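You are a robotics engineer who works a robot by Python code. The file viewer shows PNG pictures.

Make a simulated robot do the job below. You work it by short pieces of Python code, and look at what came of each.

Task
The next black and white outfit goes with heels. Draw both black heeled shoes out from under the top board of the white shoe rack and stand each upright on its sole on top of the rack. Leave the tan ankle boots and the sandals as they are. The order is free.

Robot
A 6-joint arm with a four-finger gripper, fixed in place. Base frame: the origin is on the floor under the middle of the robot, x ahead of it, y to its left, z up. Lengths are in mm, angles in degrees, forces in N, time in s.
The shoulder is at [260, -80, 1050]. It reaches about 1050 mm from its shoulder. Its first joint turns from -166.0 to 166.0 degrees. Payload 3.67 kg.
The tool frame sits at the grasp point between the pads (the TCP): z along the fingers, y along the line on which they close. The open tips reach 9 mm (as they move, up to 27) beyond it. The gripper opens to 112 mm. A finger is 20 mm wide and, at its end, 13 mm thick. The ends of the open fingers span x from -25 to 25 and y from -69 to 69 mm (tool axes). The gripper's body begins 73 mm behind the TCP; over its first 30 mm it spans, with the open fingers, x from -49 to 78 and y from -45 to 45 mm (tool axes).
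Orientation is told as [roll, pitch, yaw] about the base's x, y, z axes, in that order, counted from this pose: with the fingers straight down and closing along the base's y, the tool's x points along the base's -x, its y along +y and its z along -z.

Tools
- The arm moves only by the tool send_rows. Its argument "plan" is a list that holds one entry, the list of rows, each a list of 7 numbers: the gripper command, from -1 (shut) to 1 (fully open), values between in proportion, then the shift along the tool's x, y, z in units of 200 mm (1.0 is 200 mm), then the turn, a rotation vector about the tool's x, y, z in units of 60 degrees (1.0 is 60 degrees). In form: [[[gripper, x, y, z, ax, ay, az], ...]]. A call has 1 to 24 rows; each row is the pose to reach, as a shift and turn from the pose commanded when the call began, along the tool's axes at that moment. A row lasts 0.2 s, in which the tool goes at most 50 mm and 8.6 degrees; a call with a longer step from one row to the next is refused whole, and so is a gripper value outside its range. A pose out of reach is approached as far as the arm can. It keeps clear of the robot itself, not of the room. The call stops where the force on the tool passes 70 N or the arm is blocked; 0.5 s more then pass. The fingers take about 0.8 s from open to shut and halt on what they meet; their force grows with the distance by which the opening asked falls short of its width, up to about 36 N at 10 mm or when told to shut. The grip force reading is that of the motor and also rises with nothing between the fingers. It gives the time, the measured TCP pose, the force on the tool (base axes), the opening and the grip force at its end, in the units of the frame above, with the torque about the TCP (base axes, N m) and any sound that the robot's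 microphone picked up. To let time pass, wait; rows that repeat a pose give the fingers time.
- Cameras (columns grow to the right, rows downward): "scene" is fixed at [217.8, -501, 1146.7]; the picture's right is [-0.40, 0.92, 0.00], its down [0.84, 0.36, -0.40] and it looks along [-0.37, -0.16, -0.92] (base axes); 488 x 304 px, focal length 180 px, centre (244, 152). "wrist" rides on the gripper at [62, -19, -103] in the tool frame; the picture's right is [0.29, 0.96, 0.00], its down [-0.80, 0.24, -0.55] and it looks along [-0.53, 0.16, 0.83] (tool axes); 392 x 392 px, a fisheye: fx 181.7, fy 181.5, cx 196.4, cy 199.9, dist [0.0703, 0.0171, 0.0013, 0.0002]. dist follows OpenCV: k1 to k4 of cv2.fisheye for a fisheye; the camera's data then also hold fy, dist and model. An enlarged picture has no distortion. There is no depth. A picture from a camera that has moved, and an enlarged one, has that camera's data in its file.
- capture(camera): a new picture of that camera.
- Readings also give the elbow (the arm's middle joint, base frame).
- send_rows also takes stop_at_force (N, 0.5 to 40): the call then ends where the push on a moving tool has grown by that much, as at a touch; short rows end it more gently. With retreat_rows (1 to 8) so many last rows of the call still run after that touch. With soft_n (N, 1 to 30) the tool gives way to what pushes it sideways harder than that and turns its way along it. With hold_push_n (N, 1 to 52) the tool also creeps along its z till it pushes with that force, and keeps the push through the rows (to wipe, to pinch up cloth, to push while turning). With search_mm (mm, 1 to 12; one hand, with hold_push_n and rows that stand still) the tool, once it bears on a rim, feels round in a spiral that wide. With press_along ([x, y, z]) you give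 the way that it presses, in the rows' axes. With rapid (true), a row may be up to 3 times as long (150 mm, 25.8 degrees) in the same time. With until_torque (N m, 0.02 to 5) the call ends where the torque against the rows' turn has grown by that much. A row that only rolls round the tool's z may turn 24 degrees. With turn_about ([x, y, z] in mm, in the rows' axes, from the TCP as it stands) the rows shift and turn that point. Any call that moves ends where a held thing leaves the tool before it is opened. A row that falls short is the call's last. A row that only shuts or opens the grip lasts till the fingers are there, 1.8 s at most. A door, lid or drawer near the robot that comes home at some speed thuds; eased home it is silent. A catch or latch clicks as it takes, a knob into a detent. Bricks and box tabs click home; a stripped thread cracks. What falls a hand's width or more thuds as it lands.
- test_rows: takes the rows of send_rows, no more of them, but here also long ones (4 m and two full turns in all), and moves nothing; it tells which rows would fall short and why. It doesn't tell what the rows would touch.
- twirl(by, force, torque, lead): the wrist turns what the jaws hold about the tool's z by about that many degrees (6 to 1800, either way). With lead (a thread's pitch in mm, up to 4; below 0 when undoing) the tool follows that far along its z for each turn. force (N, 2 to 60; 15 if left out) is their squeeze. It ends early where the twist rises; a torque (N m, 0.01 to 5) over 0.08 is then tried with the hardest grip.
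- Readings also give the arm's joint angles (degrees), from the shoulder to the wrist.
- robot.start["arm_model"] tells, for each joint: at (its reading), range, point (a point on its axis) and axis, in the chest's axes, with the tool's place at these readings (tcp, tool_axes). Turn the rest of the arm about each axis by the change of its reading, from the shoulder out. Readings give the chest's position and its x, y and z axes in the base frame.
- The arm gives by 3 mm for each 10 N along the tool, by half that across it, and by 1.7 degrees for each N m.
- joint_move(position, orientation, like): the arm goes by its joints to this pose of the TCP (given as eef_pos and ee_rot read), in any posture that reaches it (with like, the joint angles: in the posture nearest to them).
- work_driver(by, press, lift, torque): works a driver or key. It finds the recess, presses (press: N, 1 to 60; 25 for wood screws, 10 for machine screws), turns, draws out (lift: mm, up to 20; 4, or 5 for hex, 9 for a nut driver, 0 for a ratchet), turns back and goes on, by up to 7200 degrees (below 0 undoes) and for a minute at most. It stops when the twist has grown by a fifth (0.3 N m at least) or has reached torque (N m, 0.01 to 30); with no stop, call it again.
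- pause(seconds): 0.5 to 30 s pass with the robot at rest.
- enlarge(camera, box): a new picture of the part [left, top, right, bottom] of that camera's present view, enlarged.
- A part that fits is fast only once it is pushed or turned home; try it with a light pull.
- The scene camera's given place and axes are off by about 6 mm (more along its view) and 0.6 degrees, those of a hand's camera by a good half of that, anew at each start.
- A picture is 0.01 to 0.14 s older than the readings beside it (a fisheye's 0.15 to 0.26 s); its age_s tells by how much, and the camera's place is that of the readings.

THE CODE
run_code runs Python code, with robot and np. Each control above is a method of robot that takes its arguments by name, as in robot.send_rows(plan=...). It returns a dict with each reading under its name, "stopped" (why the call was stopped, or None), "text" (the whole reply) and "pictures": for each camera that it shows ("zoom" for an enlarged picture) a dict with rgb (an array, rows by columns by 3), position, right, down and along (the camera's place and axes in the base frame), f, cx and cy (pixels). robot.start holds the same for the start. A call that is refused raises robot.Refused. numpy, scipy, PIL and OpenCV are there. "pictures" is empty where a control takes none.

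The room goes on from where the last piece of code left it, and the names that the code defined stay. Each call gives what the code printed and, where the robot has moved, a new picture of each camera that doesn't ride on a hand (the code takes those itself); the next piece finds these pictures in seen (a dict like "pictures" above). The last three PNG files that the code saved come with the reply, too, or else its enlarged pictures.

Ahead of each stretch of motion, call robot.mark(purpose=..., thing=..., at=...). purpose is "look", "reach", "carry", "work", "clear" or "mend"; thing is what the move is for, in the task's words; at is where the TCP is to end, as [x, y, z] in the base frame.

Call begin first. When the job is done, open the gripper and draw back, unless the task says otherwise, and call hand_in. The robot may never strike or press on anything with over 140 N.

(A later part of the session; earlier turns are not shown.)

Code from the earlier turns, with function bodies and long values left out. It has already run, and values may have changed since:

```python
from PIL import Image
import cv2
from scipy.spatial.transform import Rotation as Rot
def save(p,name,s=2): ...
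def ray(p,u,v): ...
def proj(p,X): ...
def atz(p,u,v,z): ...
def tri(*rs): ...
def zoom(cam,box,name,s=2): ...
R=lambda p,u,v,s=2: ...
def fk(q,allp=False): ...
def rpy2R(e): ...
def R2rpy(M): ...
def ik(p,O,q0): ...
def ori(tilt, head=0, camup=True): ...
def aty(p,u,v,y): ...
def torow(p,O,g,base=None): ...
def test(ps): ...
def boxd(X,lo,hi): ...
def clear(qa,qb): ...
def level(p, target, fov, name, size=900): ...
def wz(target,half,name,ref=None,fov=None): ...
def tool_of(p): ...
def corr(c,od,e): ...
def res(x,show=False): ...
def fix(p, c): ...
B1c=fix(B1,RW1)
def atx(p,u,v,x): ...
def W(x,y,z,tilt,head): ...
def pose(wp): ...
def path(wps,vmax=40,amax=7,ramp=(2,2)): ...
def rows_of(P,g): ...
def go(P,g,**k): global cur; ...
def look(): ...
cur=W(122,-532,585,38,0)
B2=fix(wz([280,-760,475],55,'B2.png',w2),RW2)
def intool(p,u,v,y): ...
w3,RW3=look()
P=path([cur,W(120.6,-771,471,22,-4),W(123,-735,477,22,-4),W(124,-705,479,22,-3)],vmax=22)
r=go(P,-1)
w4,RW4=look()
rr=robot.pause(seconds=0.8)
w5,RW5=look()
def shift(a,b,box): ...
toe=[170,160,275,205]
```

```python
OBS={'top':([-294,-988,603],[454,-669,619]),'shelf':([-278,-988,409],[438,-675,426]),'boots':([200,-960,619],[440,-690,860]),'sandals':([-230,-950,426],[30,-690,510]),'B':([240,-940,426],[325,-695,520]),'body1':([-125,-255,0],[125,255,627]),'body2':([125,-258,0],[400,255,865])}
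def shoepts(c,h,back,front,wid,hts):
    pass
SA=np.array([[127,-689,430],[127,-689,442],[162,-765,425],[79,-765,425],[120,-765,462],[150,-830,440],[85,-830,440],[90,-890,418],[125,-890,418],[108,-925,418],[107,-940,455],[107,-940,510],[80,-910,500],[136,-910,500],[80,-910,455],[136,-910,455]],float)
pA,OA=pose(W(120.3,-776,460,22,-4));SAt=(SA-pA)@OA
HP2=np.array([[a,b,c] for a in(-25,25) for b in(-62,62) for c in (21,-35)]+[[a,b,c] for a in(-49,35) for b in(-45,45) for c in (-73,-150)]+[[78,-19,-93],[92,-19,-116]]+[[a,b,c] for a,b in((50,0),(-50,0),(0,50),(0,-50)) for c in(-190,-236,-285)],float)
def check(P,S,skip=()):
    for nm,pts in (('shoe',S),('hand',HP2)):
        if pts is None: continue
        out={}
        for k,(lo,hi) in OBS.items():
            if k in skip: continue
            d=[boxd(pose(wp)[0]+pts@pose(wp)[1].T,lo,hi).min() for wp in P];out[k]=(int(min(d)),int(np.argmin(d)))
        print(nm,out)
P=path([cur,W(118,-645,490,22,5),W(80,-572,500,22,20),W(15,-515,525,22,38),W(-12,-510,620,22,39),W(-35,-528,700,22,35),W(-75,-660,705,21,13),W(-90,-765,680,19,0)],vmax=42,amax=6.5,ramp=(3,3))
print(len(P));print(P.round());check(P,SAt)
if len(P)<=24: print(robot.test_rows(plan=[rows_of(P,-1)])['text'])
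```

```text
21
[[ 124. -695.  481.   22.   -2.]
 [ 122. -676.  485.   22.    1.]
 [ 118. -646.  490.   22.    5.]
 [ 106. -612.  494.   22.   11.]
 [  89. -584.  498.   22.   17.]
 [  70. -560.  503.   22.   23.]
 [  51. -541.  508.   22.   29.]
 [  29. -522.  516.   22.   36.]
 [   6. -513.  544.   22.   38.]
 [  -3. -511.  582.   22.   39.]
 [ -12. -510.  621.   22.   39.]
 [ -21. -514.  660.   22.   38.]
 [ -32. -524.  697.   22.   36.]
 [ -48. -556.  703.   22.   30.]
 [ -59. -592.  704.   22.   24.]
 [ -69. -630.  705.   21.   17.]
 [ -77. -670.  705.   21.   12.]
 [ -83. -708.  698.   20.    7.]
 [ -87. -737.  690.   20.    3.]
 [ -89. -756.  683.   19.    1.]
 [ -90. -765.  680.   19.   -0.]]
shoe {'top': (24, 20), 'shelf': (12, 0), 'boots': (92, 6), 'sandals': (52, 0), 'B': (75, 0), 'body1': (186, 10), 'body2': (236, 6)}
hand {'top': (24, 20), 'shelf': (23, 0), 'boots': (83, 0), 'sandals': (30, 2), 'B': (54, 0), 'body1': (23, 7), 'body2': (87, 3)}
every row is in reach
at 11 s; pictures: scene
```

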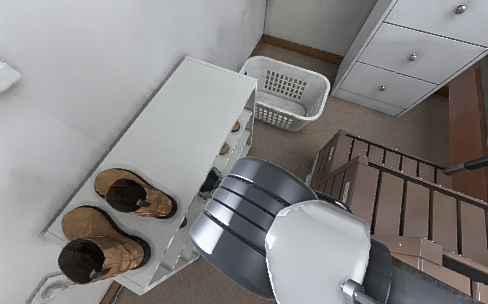

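```python
P=path([cur,W(118,-645,490,22,5),W(80,-572,500,22,20),W(15,-515,525,22,38),W(-12,-510,620,22,39),W(-38,-535,702,22,34)],vmax=38,amax=6,ramp=(3,2))
print(len(P));check(P,SAt);r=go(P,-1)
w6,RW6=look()
Image.fromarray(np.hstack([w5['rgb'],w6['rgb']])[::-1,::-1]).resize((1568,784),Image.LANCZOS).save('cmp.png')
```

```text
15
shoe {'top': (27, 9), 'shelf': (12, 0), 'boots': (92, 6), 'sandals': (52, 0), 'B': (75, 0), 'body1': (186, 10), 'body2': (236, 6)}
hand {'top': (53, 0), 'shelf': (23, 0), 'boots': (83, 0), 'sandals': (29, 2), 'B': (54, 0), 'body1': (22, 8), 'body2': (84, 4)}
clock: 14.4
eef_pos: [-38.2, -534.9, 703.2]
ee_rot: [-0.6, -67.8, -55.5]
force: [-1.4, 0.0, -2.9]
torque: [0.11, 0.1, -0.01]
opening: 79.4
grip_force: 33.8
joint angles: [147.0, 67.7, 0.0, 114.5, -90.1, -67.8, -2.7]
elbow: [-81.5, -301.9, 1175.0]
joints allow a turn about the tool's z of: [170.0, -170.0]
chest position: [260.6, -2.6, 1049.1]
chest axes: [[1.0, 0.0, -0.0004], [0.0, 1.0, 0.0015], [0.0004, -0.0015, 1.0]]
at 14 s; pictures: scene, cmp.png
```

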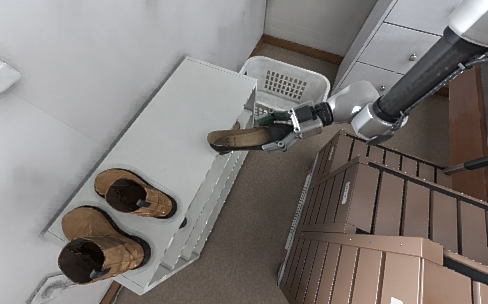

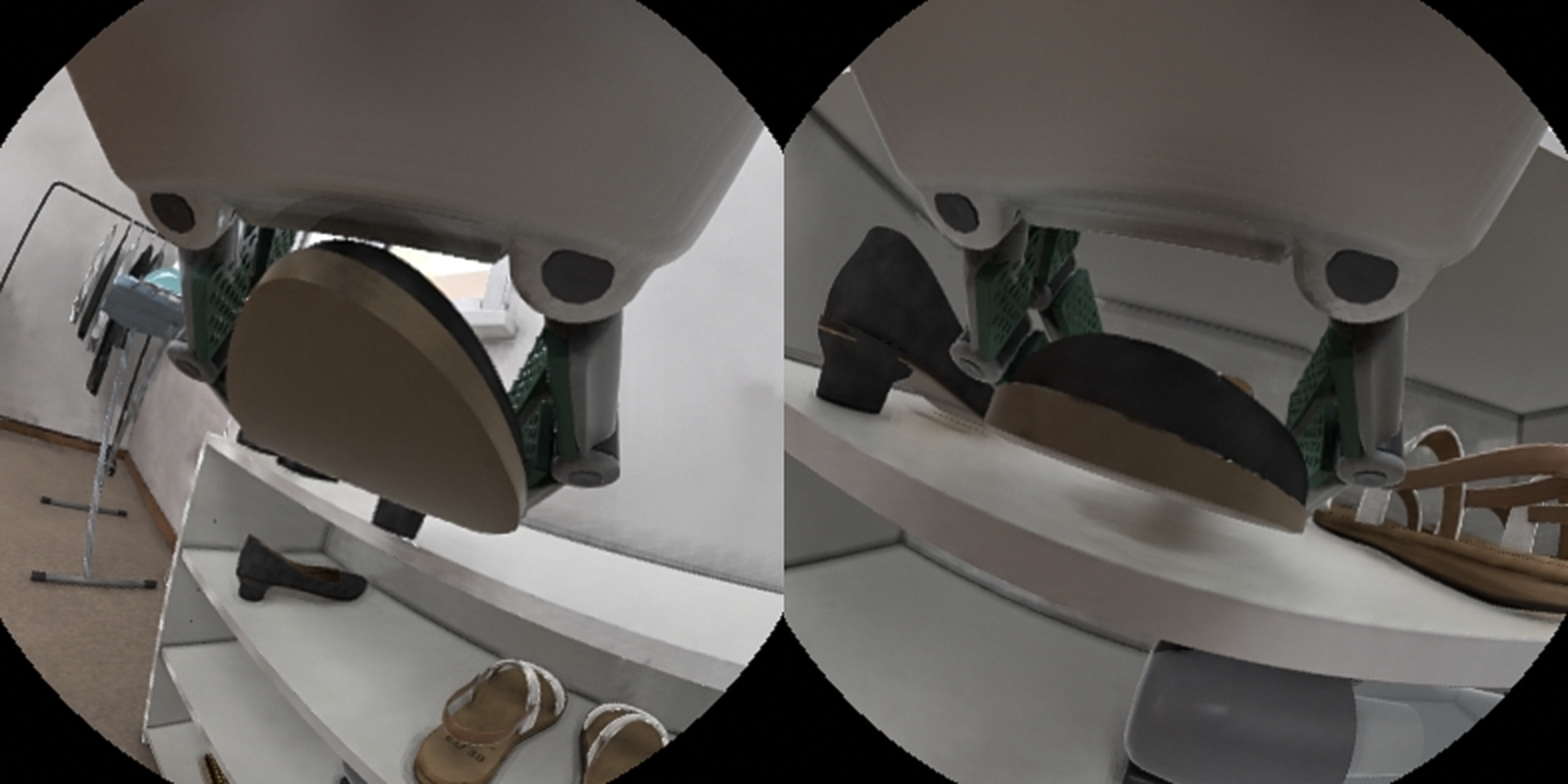

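```python
H6=fix(wz([30,-640,630],35,'H6.png',w6),RW6)
zi=fix(zoom('scene',[200,95,330,175],'zi.png'),'s')
T6=fix(wz([-80,-470,700],75,'T6.png',w6),RW6)
print(H6['position'])
```

```text
[-120.53137435 -450.38233153  683.15245714]
at 14 s; pictures: H6.png, zi.png, T6.png
```

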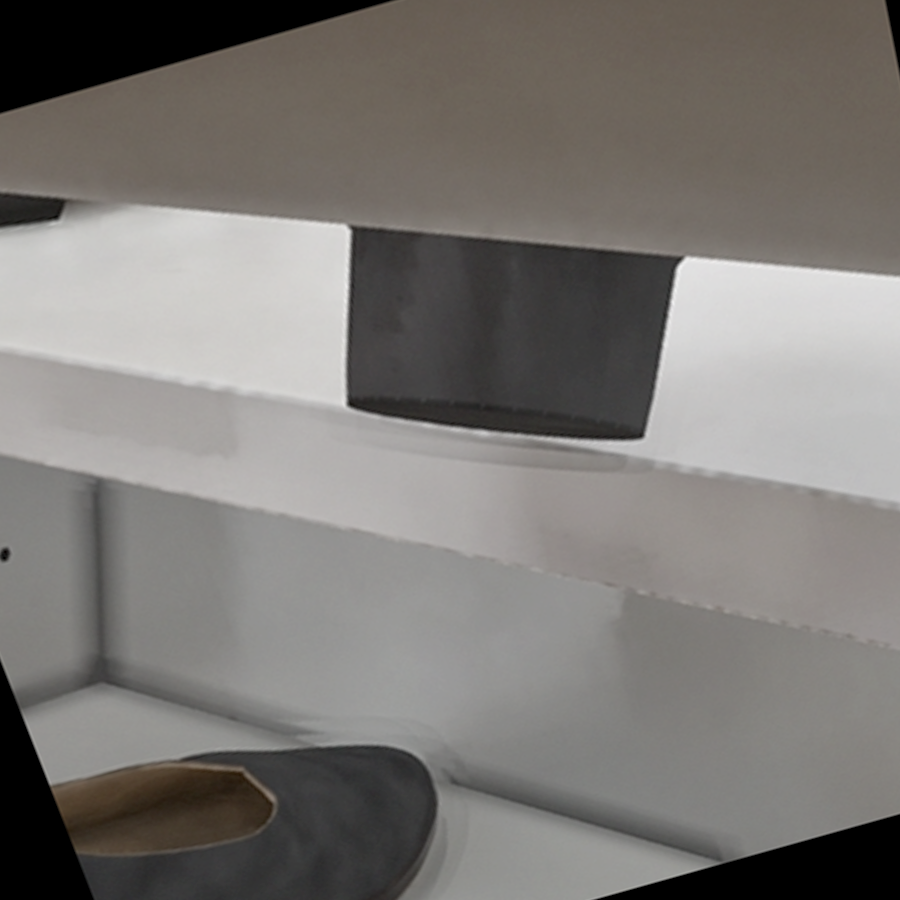

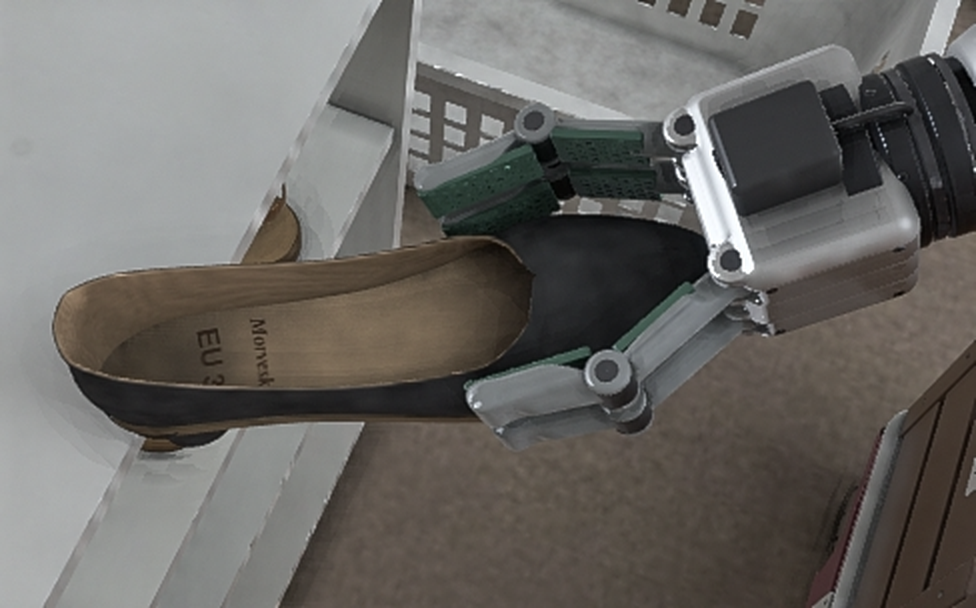

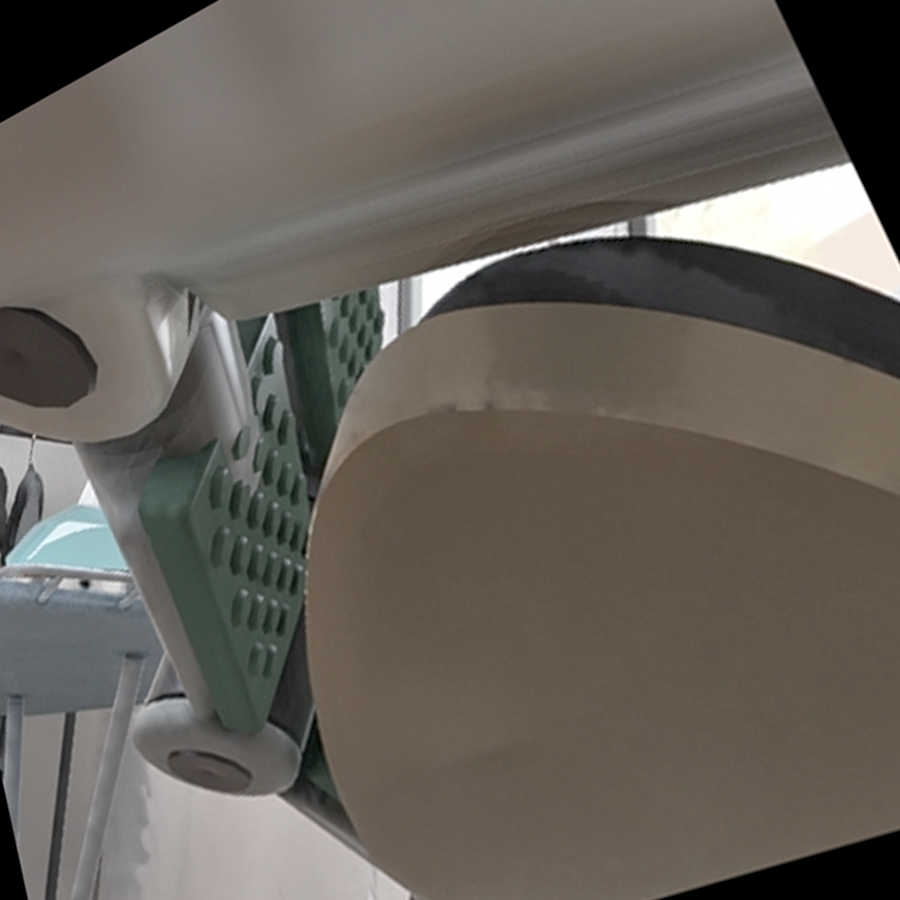

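```python
pg,Og=np.array([121.1,-776.2,460.6]),rpy2R([-0.2,-68.0,-93.9])
piv=(np.array([121,-775,435.])-pg)@Og
def shoe_in_tool(X,th):
    Xt=(np.atleast_2d(X)-pg)@Og
    return piv+Rot.from_rotvec([0,np.radians(th),0]).apply(Xt-piv)
pn,On=np.array(r['eef_pos']),rpy2R(r['ee_rot'])
Xs=np.array([[122,-902,425.5],[95,-900,425.5],[107,-930,425.5],[106,-936,516],[128,-692,432]])
for th in (3,10,12,14,16,18,20):
    Xw=pn+shoe_in_tool(Xs,th)@On.T
    print(th,proj(H6,Xw[:3]).round().tolist(),(proj(zi,Xw[3])*2).round(),proj(T6,Xw[4]).round(),Xw[2].round())
print('edge',[aty(H6,u,v,-669).round(1) for u,v in [(0,350),(890,503)]])
```

```text
3 [[324.0, 129.0], [595.0, 132.0], [473.0, 121.0]] [[ 65. 292.]] [[316. 949.]] [  45. -664.  659.]
10 [[322.0, 284.0], [593.0, 289.0], [470.0, 293.0]] [[ 54. 324.]] [[341. 637.]] [  43. -661.  641.]
12 [[321.0, 329.0], [592.0, 333.0], [469.0, 341.0]] [[ 53. 333.]] [[350. 562.]] [  42. -660.  635.]
14 [[319.0, 373.0], [591.0, 377.0], [468.0, 390.0]] [[ 52. 341.]] [[361. 492.]] [  41. -659.  630.]
16 [[318.0, 417.0], [590.0, 422.0], [467.0, 438.0]] [[ 52. 349.]] [[372. 428.]] [  40. -657.  625.]
18 [[316.0, 461.0], [589.0, 466.0], [465.0, 487.0]] [[ 52. 357.]] [[383. 370.]] [  39. -656.  620.]
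20 [[314.0, 505.0], [588.0, 511.0], [464.0, 536.0]] [[ 53. 365.]] [[395. 317.]] [  38. -654.  615.]
edge [array([ 130.6, -669. ,  622.7]), array([  -6.3, -669. ,  622.9])]
at 14 s; pictures: none, as the robot has not moved
```

```python
SA0=np.array([[127,-689,430],[127,-689,442],[162,-765,425],[79,-765,425],[120,-765,462],[150,-830,440],[85,-830,440],[95,-900,425],[122,-902,425],[108,-932,425],[107,-940,462],[107,-938,516],[80,-910,500],[136,-910,500],[80,-910,462],[136,-910,462]],float)
P=path([cur,W(-42,-540,728,19.5,33),W(-55,-585,742,17.5,26),W(-76,-680,736,17,12),W(-90,-768,712,18,2)],vmax=26,amax=4,ramp=(4,3))
print(len(P));check(P[3:],shoe_in_tool(SA0,20),skip=('shelf','B','sandals'))
r=go(P,-1)
w7,RW7=look()
Image.fromarray(np.hstack([w6['rgb'],w7['rgb']])[::-1,::-1]).resize((1568,784),Image.LANCZOS).save('cmp.png')
H7=fix(wz([-85,-880,640],40,'H7.png',w7),RW7)
```

```text
14
shoe {'top': (14, 10), 'boots': (155, 0), 'body1': (255, 0), 'body2': (306, 0)}
hand {'top': (49, 10), 'boots': (205, 3), 'body1': (173, 0), 'body2': (250, 0)}
clock: 17.7
eef_pos: [-90.3, -768.0, 709.8]
ee_rot: [0.8, -71.8, -88.6]
force: [-0.6, -0.2, -2.2]
torque: [0.14, -0.03, 0.02]
opening: 79.4
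grip_force: 34.5
joint angles: [122.6, 73.3, 0.0, 93.8, -38.1, -61.6, 8.7]
elbow: [39.9, -435.0, 1132.8]
joints allow a turn about the tool's z of: [160.0, -180.0]
chest position: [260.7, -3.3, 1049.1]
chest axes: [[1.0, 0.0, -0.0006], [0.0, 1.0, 0.0022], [0.0006, -0.0022, 1.0]]
at 18 s; pictures: scene, cmp.png, H7.png
```

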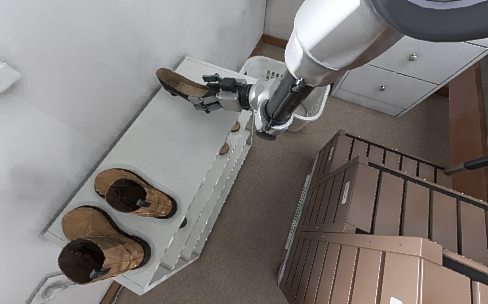

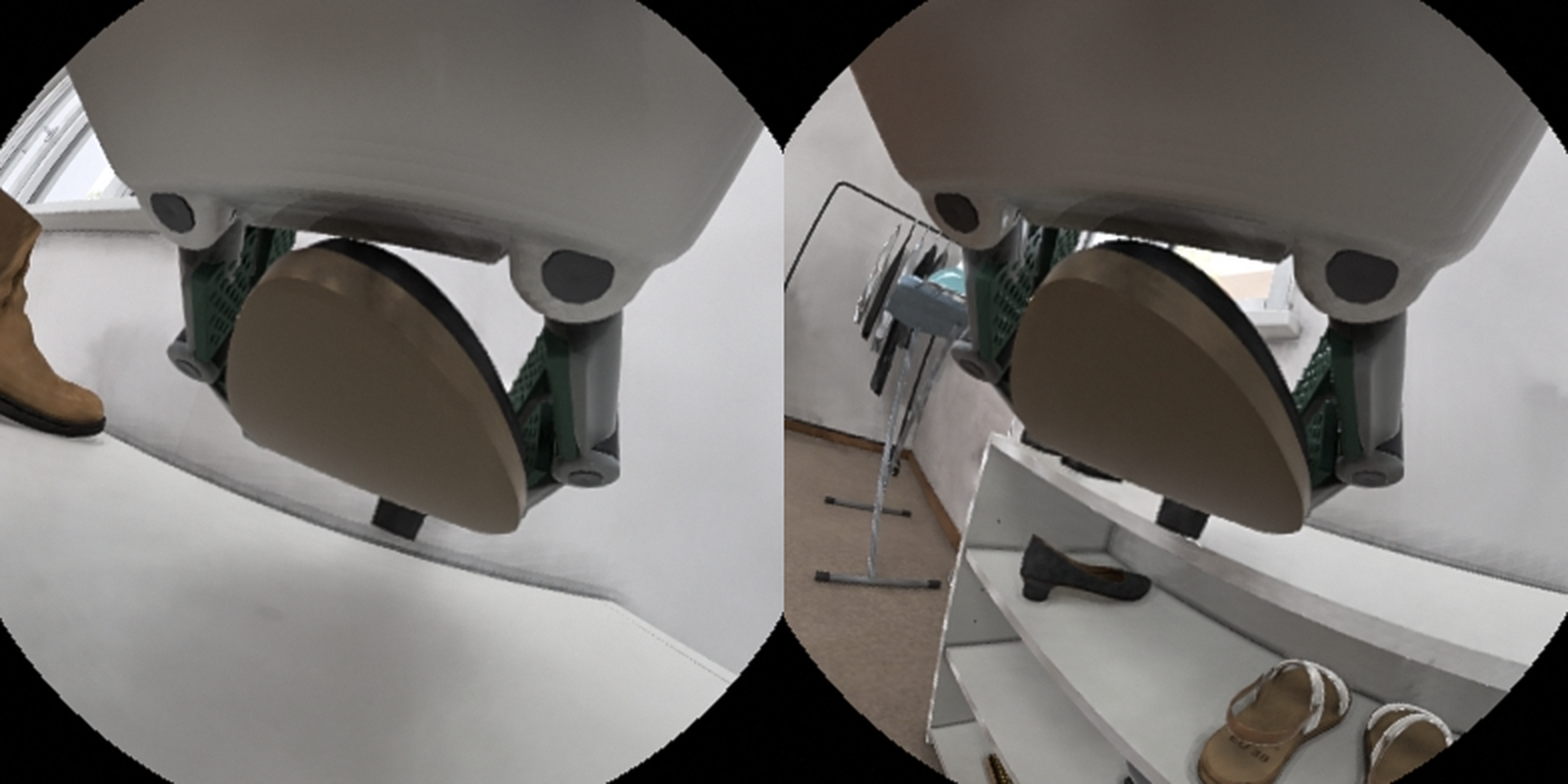

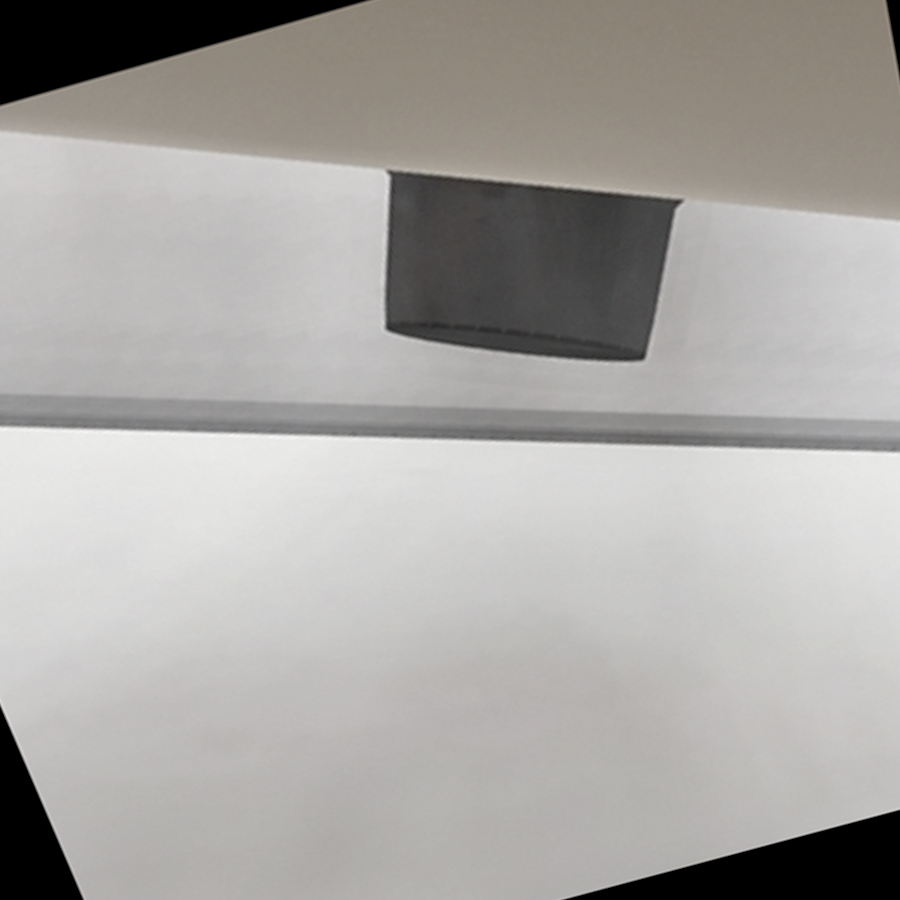

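```python
P=path([cur,W(-90,-771,685,20,2),W(-90,-772,650,22,2)],vmax=8,amax=2,ramp=(1,1))
print(len(P));r=go(P,-1,stop_at_force=8)
w8,RW8=look()
Image.fromarray(np.hstack([w3['rgb'],w8['rgb']])[::-1,::-1]).resize((1568,784),Image.LANCZOS).save('cmp.png')
zj=fix(zoom('scene',[140,50,270,140],'zj.png'),'s')
```

```text
9
clock: 20.6
eef_pos: [-90.5, -771.7, 653.0]
ee_rot: [-1.1, -68.1, -87.0]
force: [1.8, 0.3, 5.6]
torque: [-0.03, 0.15, -0.06]
opening: 78.8
grip_force: 33.3
joint angles: [121.9, 79.2, 0.0, 87.7, -37.6, -57.6, 8.1]
elbow: [33.9, -440.6, 1091.5]
joints allow a turn about the tool's z of: [160.0, -180.0]
chest position: [260.8, -3.0, 1049.1]
chest axes: [[1.0, 0.0, -0.0006], [0.0, 1.0, 0.0019], [0.0006, -0.0019, 1.0]]
at 21 s; pictures: scene, cmp.png, zj.png
```

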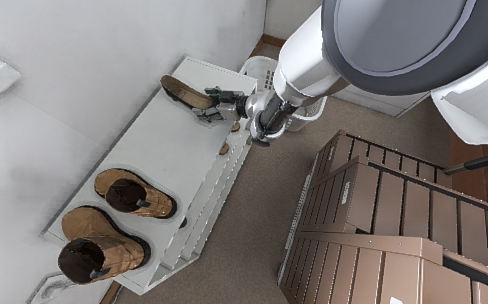

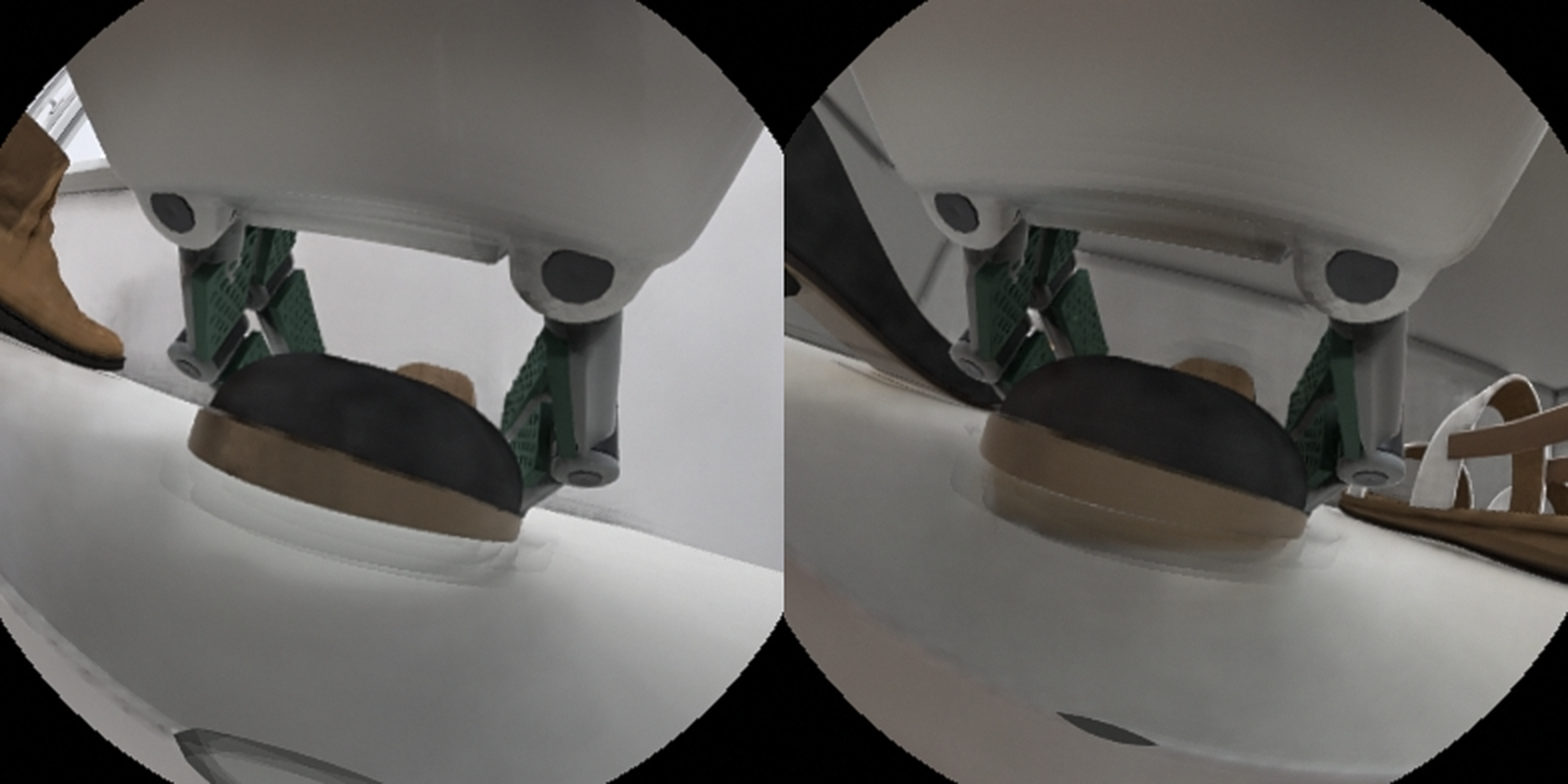

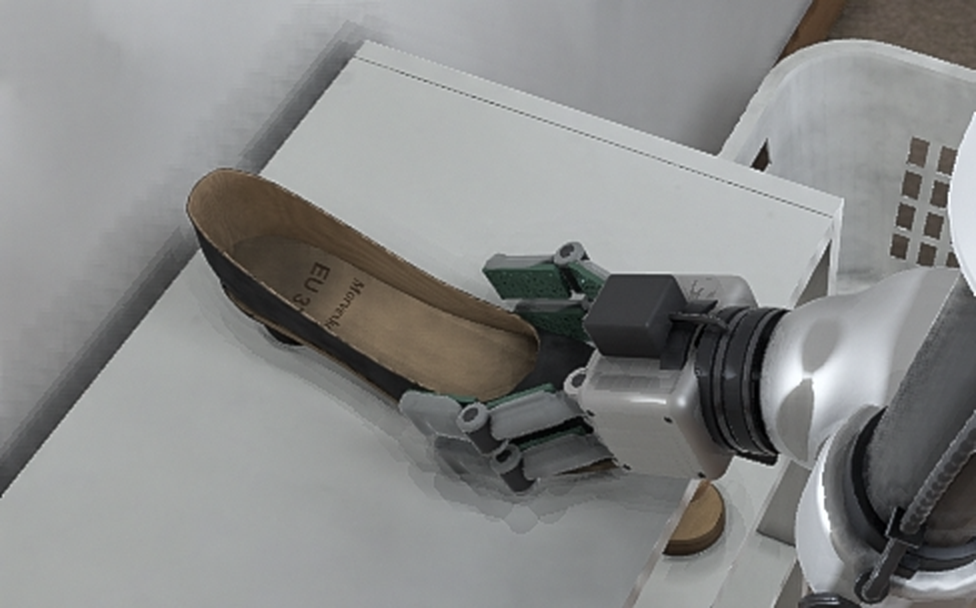

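```python
print('B top line',[atx(B1c,u,v,x).round() for u,v,x in [(350,427,268),(420,457,263),(490,490,260),(580,535,257)]])
print('B sole line',[atx(B1c,u,v,x).round() for u,v,x in [(430,665,260),(520,640,260),(600,632,254)]])
OBS['A']=([-135,-940,619],[-45,-684,660])
P=path([W(-90,-772,652,22,2),W(-92,-705,666,22,2),W(-72,-622,670,23,2),W(60,-588,622,25,1),W(225,-590,538,26,0),W(287,-645,490,26,0)],vmax=46,amax=6,ramp=(2,2))
print(len(P));check(P[3:],None)
t=robot.test_rows(plan=[rows_of(P,1)])['text'];print(t)
if 'every row' in t:
    robot.mark(purpose='clear',thing='first black heeled shoe',at=[-72,-622,670])
    r=go(np.array([W(-90,-772,652,22,2)]),1)
    print(r['opening'])
```

```text
B top line [array([ 268., -704.,  515.]), array([ 263., -722.,  506.]), array([ 260., -748.,  493.]), array([ 257., -789.,  473.])]
B sole line [array([ 260., -721.,  464.]), array([ 260., -763.,  455.]), array([ 254., -795.,  448.])]
15
hand {'top': (25, 0), 'shelf': (39, 11), 'boots': (76, 6), 'sandals': (110, 5), 'B': (25, 11), 'body1': (68, 6), 'body2': (52, 6), 'A': (28, 0)}
every row is in reach
clock: 21.6
eef_pos: [-90.3, -771.9, 652.5]
ee_rot: [0.0, -68.0, -88.0]
force: [0.4, -0.8, 0.8]
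torque: [-0.01, 0.03, -0.02]
opening: 112.2
grip_force: 0.0
joint angles: [121.9, 79.2, 0.0, 87.7, -37.9, -57.3, 8.7]
elbow: [33.9, -440.6, 1091.5]
joints allow a turn about the tool's z of: [160.0, -180.0]
chest position: [260.7, -3.2, 1049.1]
chest axes: [[1.0, 0.0, -0.0006], [0.0, 1.0, 0.0021], [0.0006, -0.0021, 1.0]]
112.2
at 22 s; pictures: scene
```

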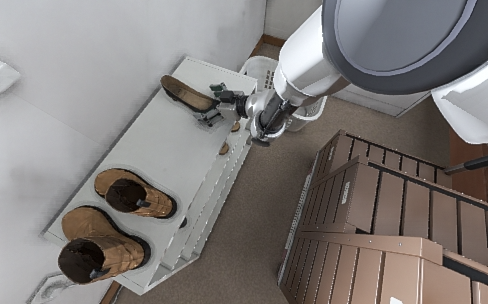

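```python
robot.mark(purpose='reach',thing='second black heeled shoe',at=[287,-750,478])
r=go(P,1)
w9,RW9=look()
B9=fix(wz([287,-760,470],65,'B9.png',w9),RW9)
G9=fix(level(w9,[287,-800,480],100,'G9.png',1100),RW9)
```

```text
clock: 25.0
eef_pos: [288.9, -647.7, 489.6]
ee_rot: [-0.6, -63.9, -89.6]
force: [1.3, 0.0, 0.0]
torque: [-0.03, 0.01, 0.0]
opening: 112.2
grip_force: 0.1
joint angles: [74.4, 96.0, 0.0, 98.1, 14.6, -77.6, 3.7]
elbow: [370.0, -481.3, 964.2]
joints allow a turn about the tool's z of: [160.0, -170.0]
chest position: [260.5, -2.2, 1049.3]
chest axes: [[1.0, 0.0002, -0.0012], [-0.0002, 1.0, 0.002], [0.0012, -0.002, 1.0]]
at 25 s; pictures: scene, B9.png, G9.png
```

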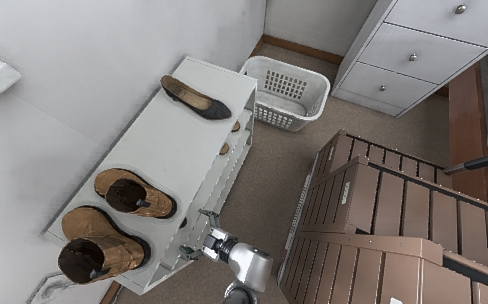

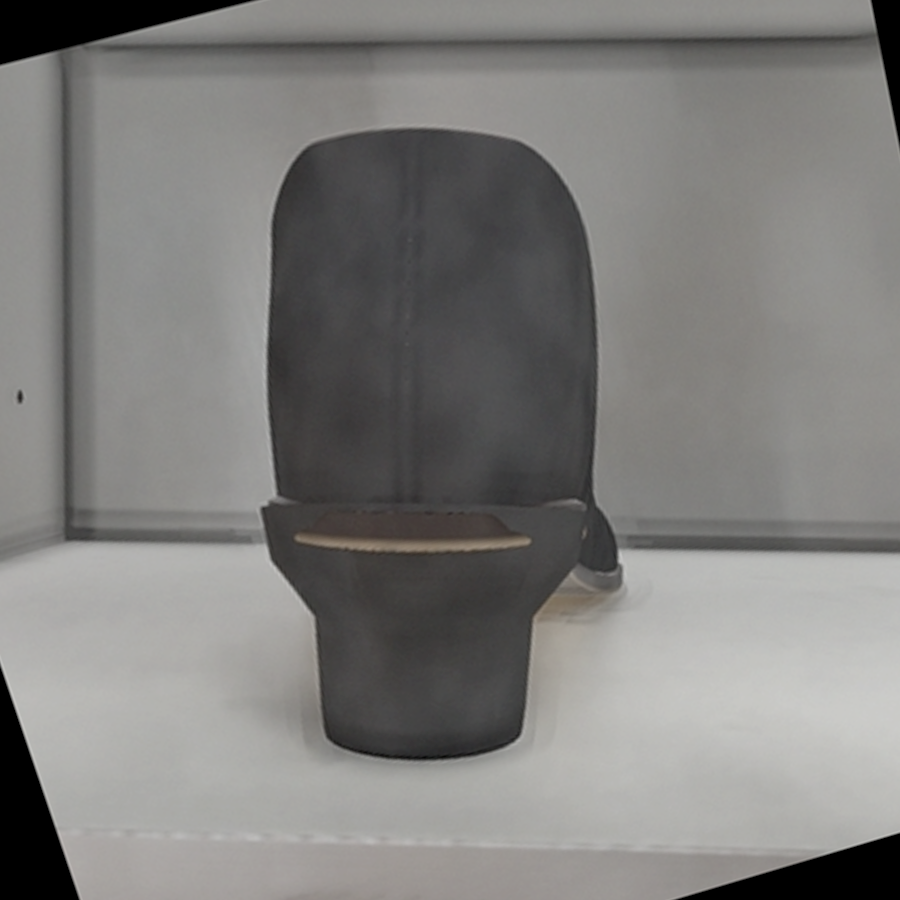

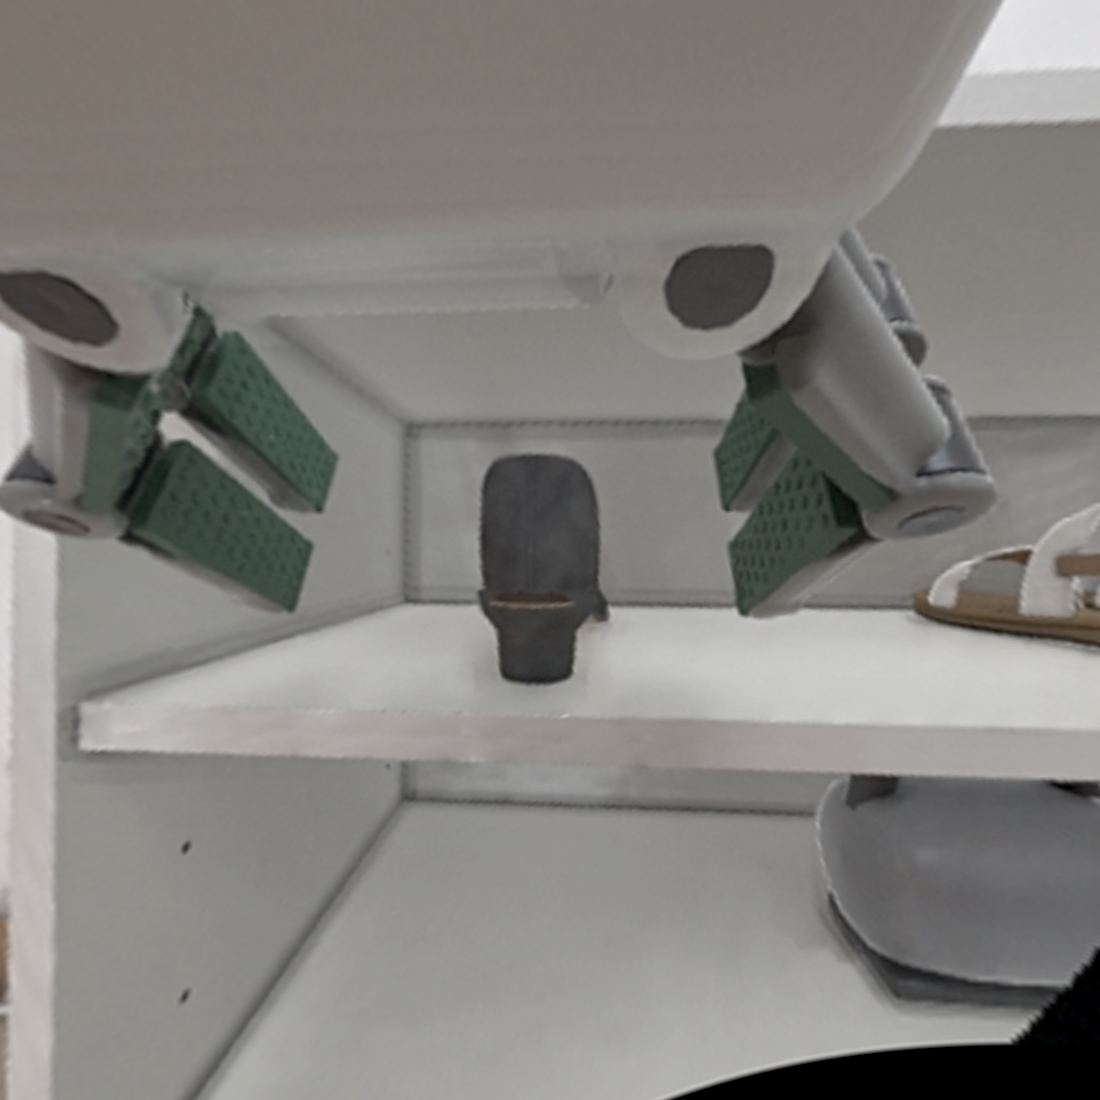

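```python
print(B9['position'])
print('seam',tri(ray(B9,404,480),ray(B1c,238,650)),tri(ray(B9,412,150),ray(B1c,250,450)))
print('welt end',tri(ray(B9,530,541),ray(B1c,337,708)),tri(ray(B9,530,541),ray(B2,260,514)))
print('counter',[aty(B9,u,v,-728).round(1) for u,v in [(268,370),(598,370)]])
print('heel',[aty(B9,u,v,-718).round(1) for u,v in [(325,735),(523,735)]],aty(B9,425,758,-703).round(1))
print('ball',[aty(B9,623,578,y).round(1) for y in (-850,-865,-880)])
print('shelf',aty(B9,450,840,-675).round(1))
zk=fix(zoom('scene',[145,55,260,135],'zk.png'),'s')
print('A toe',atz(zk,750/2,440/2,630).round())
```

```text
[ 270.42523996 -528.79201954  477.62313676]
seam (array([ 289.4, -699.2,  468. ]), [1.7, 1.7]) (array([ 287. , -698.8,  510.3]), [0.8, 0.8])
welt end (array([ 271.6, -704.9,  458.4]), [0.6, 0.6]) (array([ 271.3, -703.4,  458.2]), [0.2, 0.2])
counter [array([ 313.3, -728. ,  482.1]), array([ 261.1, -728. ,  482.3])]
heel [array([ 302.4, -718. ,  426.2]), array([ 272.2, -718. ,  427. ])] [ 285.7 -703.   427.4]
ball [array([ 248.5, -850. ,  432.5]), array([ 247.4, -865. ,  430.4]), array([ 246.4, -880. ,  428.3])]
shelf [ 280.3 -675.   425.8]
A toe [-111. -673.  630.]
at 25 s; pictures: zk.png
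```

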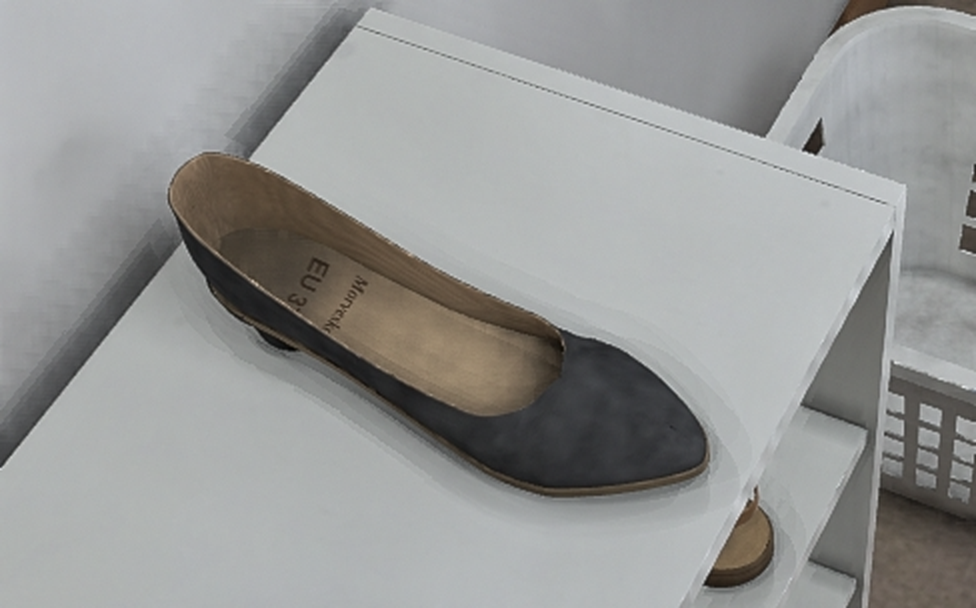

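```python
SB0=np.array([[288,-698,516],[288,-696,460],[288,-703,425],[272,-730,425],[303,-730,425],[260,-730,500],[315,-730,500],[246,-865,425],[330,-865,425],[250,-890,426],[326,-890,426],[268,-925,428],[308,-925,428],[288,-947,430],[288,-947,442],[288,-865,462]],float)
gB=W(288,-750,477,26,0);pB,OB=pose(gB);SBt=(SB0-pB)@OB
wB=[gB,W(288,-738,490,26,0),W(280,-670,500,26,3),W(235,-570,510,26,20),W(150,-508,535,27,42),W(100,-503,630,27,44),W(65,-530,712,27,36),W(55,-630,722,26,14),W(55,-715,700,26,2),W(55,-745,685,26,0)]
PB=path(wB,vmax=42,amax=6.5,ramp=(3,3));print(len(PB));print(PB.round());check(PB[1:],SBt,skip=('B',))
test([pose(x) for x in wB])
```

```text
23
[[ 288. -744.  485.   26.    0.]
 [ 287. -725.  493.   26.    0.]
 [ 284. -695.  498.   26.    1.]
 [ 276. -654.  502.   26.    4.]
 [ 262. -616.  505.   26.   10.]
 [ 245. -584.  508.   26.   17.]
 [ 226. -560.  512.   26.   23.]
 [ 206. -540.  516.   26.   29.]
 [ 184. -523.  522.   27.   36.]
 [ 153. -509.  533.   27.   42.]
 [ 128. -505.  565.   27.   43.]
 [ 112. -503.  603.   27.   44.]
 [  95. -504.  641.   27.   44.]
 [  80. -511.  678.   27.   41.]
 [  66. -528.  711.   27.   36.]
 [  60. -553.  717.   27.   30.]
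 [  57. -581.  720.   26.   24.]
 [  55. -612.  722.   26.   17.]
 [  55. -648.  720.   26.   11.]
 [  55. -688.  709.   26.    5.]
 [  55. -717.  699.   26.    2.]
 [  55. -736.  690.   26.    0.]
 [  55. -745.  685.   26.    0.]]
shoe {'top': (13, 12), 'shelf': (15, 0), 'boots': (18, 13), 'sandals': (123, 21), 'body1': (209, 10), 'body2': (210, 9), 'A': (58, 21)}
hand {'top': (33, 0), 'shelf': (35, 0), 'boots': (50, 0), 'sandals': (143, 21), 'body1': (39, 7), 'body2': (34, 6), 'A': (38, 21)}
every row is in reach
at 25 s; pictures: scene
```

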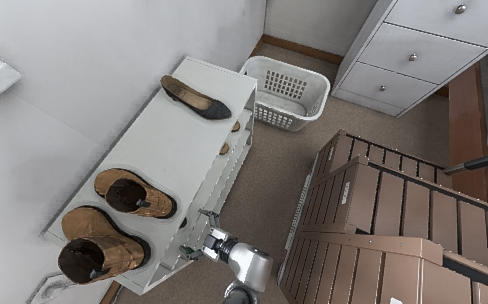

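```python
P=path([cur,W(288,-705,481,26,0),gB],vmax=30)
r=go(P,np.linspace(0.9,0.55,len(P)))
if not r['stopped'] and np.linalg.norm(r['force'])<4:
    r=go(np.array([cur]),-1)
w10,RW10=look()
G10=fix(level(w10,[288,-800,480],100,'G10.png',1000),RW10)
wB=[gB,W(288,-738,490,26,0),W(280,-668,500,26,3),W(232,-562,510,26,20),W(140,-498,532,27,42),W(72,-490,625,27,45),W(35,-508,712,27,37),W(40,-615,724,26,14),W(52,-715,700,26,2),W(55,-745,685,26,0)]
PB=path(wB,vmax=42,amax=6.5,ramp=(3,3));print(len(PB));check(PB[1:],SBt,skip=('B',))
test([pose(x) for x in wB])
```

```text
clock: 26.6
eef_pos: [287.9, -751.8, 476.1]
ee_rot: [-0.3, -63.9, -89.7]
force: [-0.3, -0.3, -0.6]
torque: [-0.01, 0.0, -0.04]
opening: 86.8
grip_force: 0.0
joint angles: [78.1, 97.1, 0.0, 81.1, 12.3, -62.2, -0.5]
elbow: [348.0, -488.4, 958.8]
joints allow a turn about the tool's z of: [170.0, -170.0]
chest position: [260.5, -2.5, 1049.3]
chest axes: [[1.0, 0.0001, -0.0011], [-0.0001, 1.0, 0.0022], [0.0011, -0.0022, 1.0]]
clock: 27.9
eef_pos: [287.8, -750.0, 478.1]
ee_rot: [-0.6, -64.0, -89.5]
force: [-2.1, 1.1, 3.5]
mean force: [0.03, 0.62, 1.17]
torque: [0.0, 0.05, 0.03]
opening: 59.3
grip_force: 35.4
joint angles: [78.0, 97.1, 0.0, 81.2, 12.3, -62.5, -0.6]
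elbow: [348.0, -488.4, 958.8]
joints allow a turn about the tool's z of: [170.0, -170.0]
chest position: [260.4, -2.3, 1049.4]
chest axes: [[1.0, 0.0, -0.0011], [0.0, 1.0, 0.002], [0.0011, -0.002, 1.0]]
24
shoe {'top': (14, 22), 'shelf': (15, 0), 'boots': (51, 13), 'sandals': (123, 22), 'body1': (196, 11), 'body2': (201, 9), 'A': (58, 22)}
hand {'top': (33, 0), 'shelf': (35, 0), 'boots': (50, 0), 'sandals': (143, 22), 'body1': (31, 7), 'body2': (27, 6), 'A': (36, 20)}
every row is in reach
at 28 s; pictures: scene, G10.png
```

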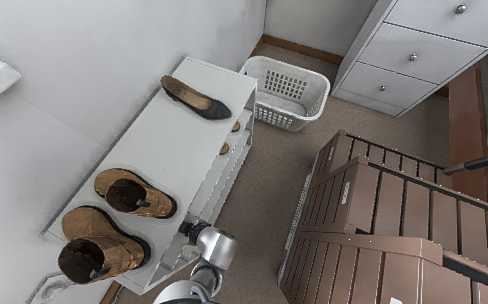

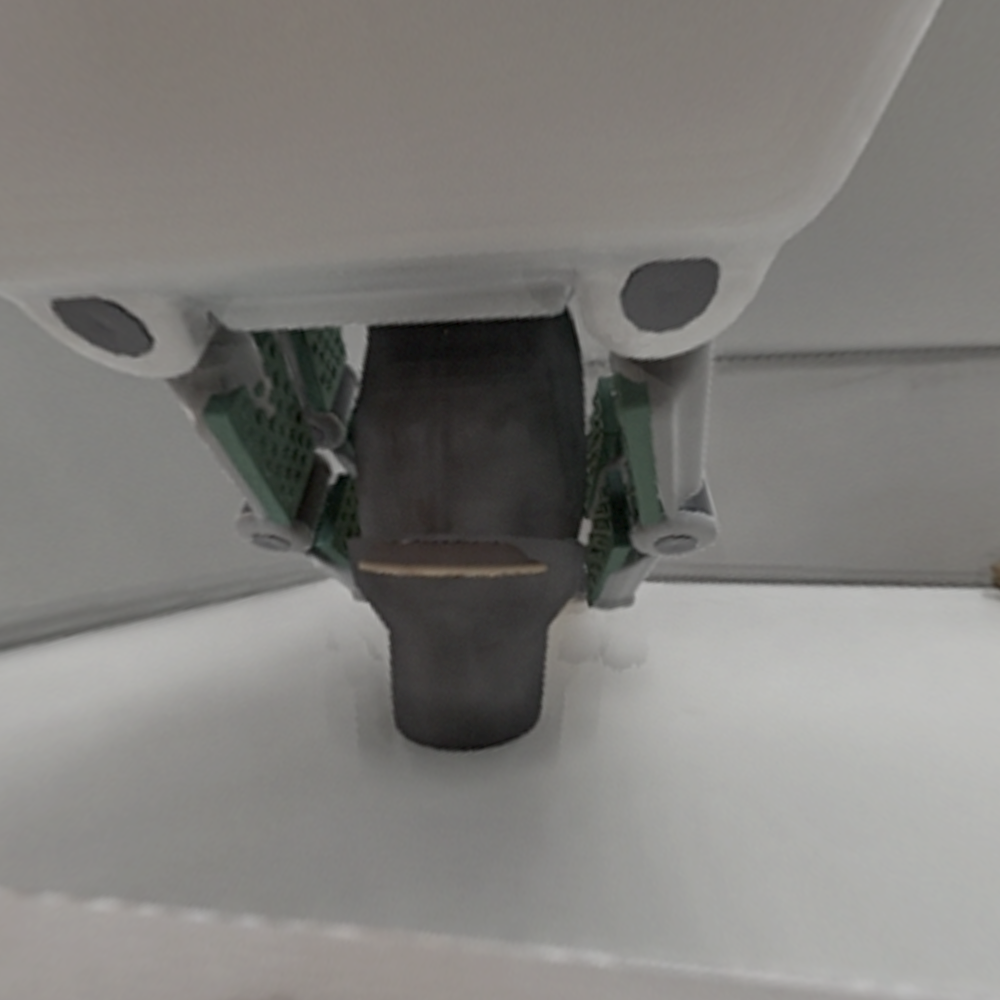

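```python
robot.mark(purpose='carry',thing='second black heeled shoe',at=[55,-748,669])
P=path(wB[:7],vmax=30,amax=5,ramp=(3,3));print(len(P));check(P[2:],SBt,skip=('B',))
assert len(P)<=24
r=go(P,-1)
w11,RW11=look()
Image.fromarray(np.hstack([w10['rgb'],w11['rgb']])[::-1,::-1]).resize((1568,784),Image.LANCZOS).save('cmp.png')
zl=fix(zoom('scene',[160,120,320,220],'zl.png'),'s')
```

```text
22
shoe {'top': (27, 16), 'shelf': (17, 0), 'boots': (49, 17), 'sandals': (142, 14), 'body1': (196, 14), 'body2': (201, 11), 'A': (129, 19)}
hand {'top': (31, 0), 'shelf': (37, 0), 'boots': (52, 0), 'sandals': (154, 11), 'body1': (31, 8), 'body2': (29, 7), 'A': (138, 19)}
clock: 30.5
eef_pos: [218.0, -548.6, 513.2]
ee_rot: [-0.1, -63.4, -66.8]
force: [-0.7, 0.1, 0.2]
torque: [0.0, -0.01, 0.01]
opening: 0.1
grip_force: 29.5
joint angles: [103.5, 93.7, 0.0, 117.1, -32.4, -89.1, -17.8]
elbow: [161.6, -490.1, 985.4]
joints allow a turn about the tool's z of: [190.0, -150.0]
chest position: [260.0, -2.6, 1049.4]
chest axes: [[1.0, -0.0011, -0.0008], [0.0011, 1.0, 0.002], [0.0008, -0.002, 1.0]]
stopped in row 11: the held thing left the tool; the commanded pose is now the measured one
at 31 s; pictures: scene, cmp.png, zl.png
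```

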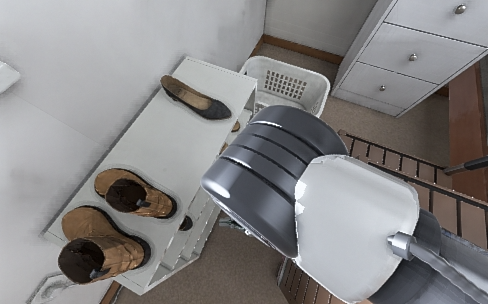

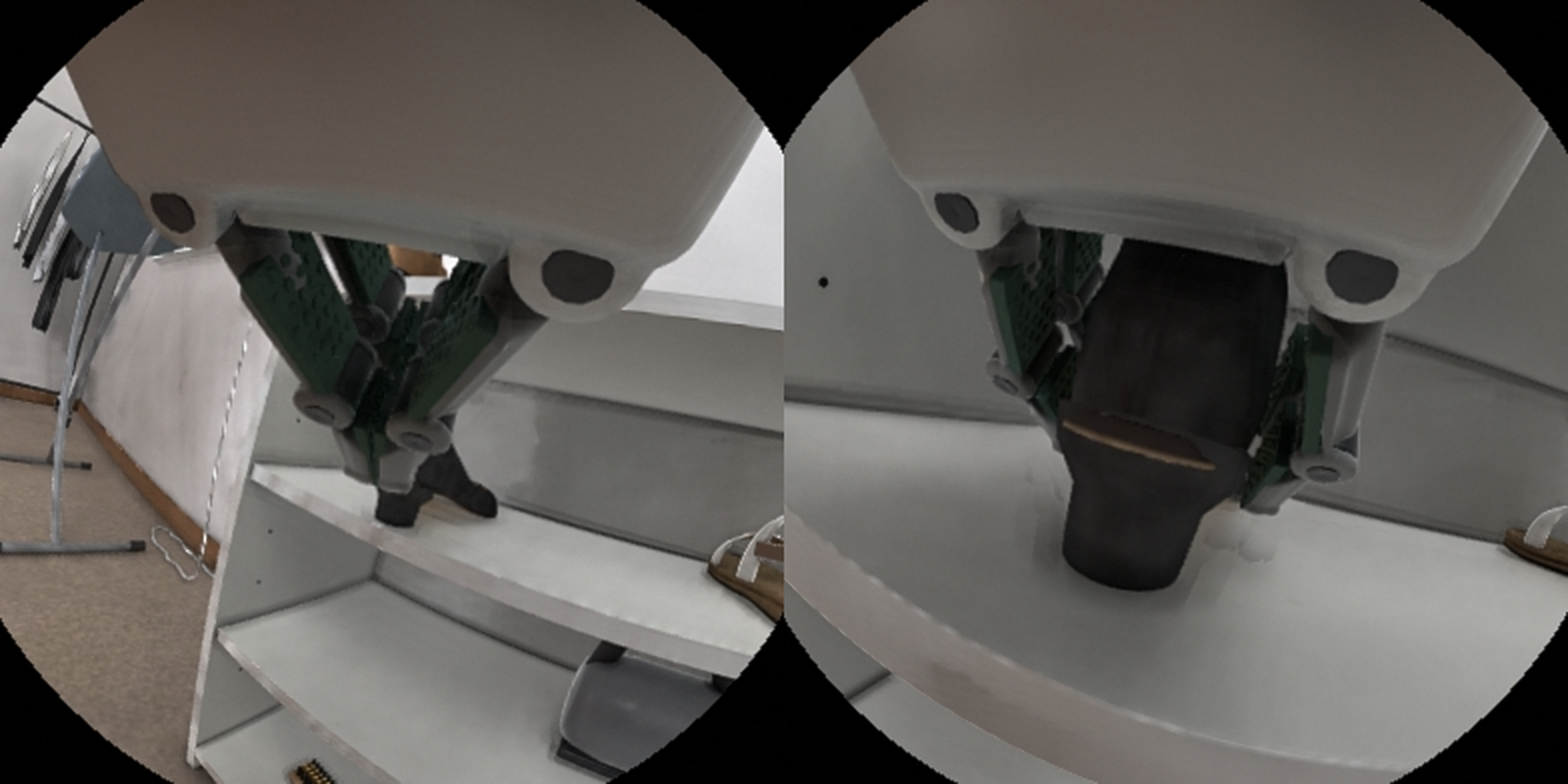

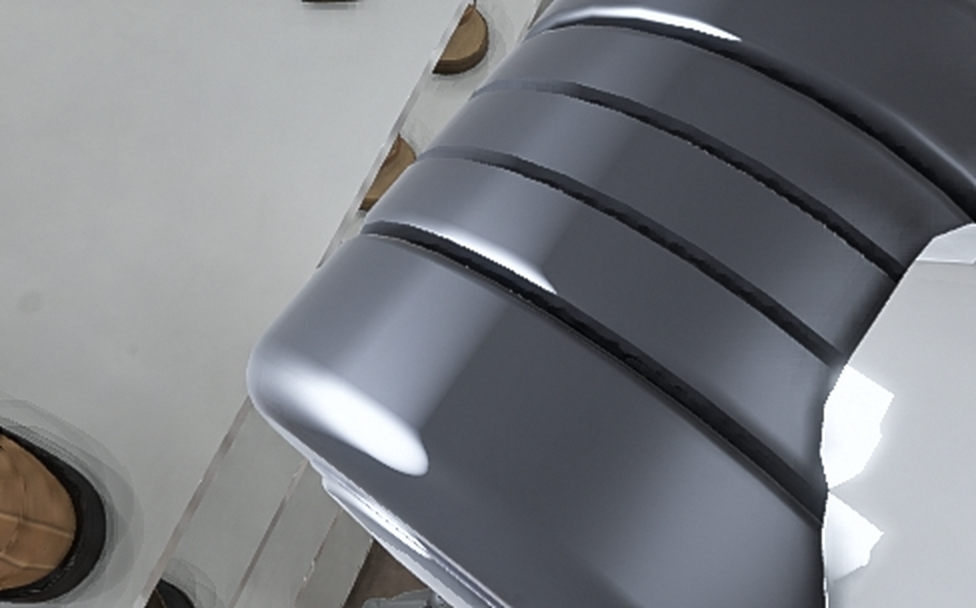

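```python
B11=fix(wz([288,-760,460],50,'B11.png',w11),RW11)
zm=fix(zoom('scene',[165,200,215,245],'zm.png'),'s')
zn=fix(zoom('scene',[155,68,235,128],'zn.png'),'s')
print(B11['position'])
```

```text
[ 153.31160536 -448.87605755  501.71464434]
at 31 s; pictures: B11.png, zm.png, zn.png
```

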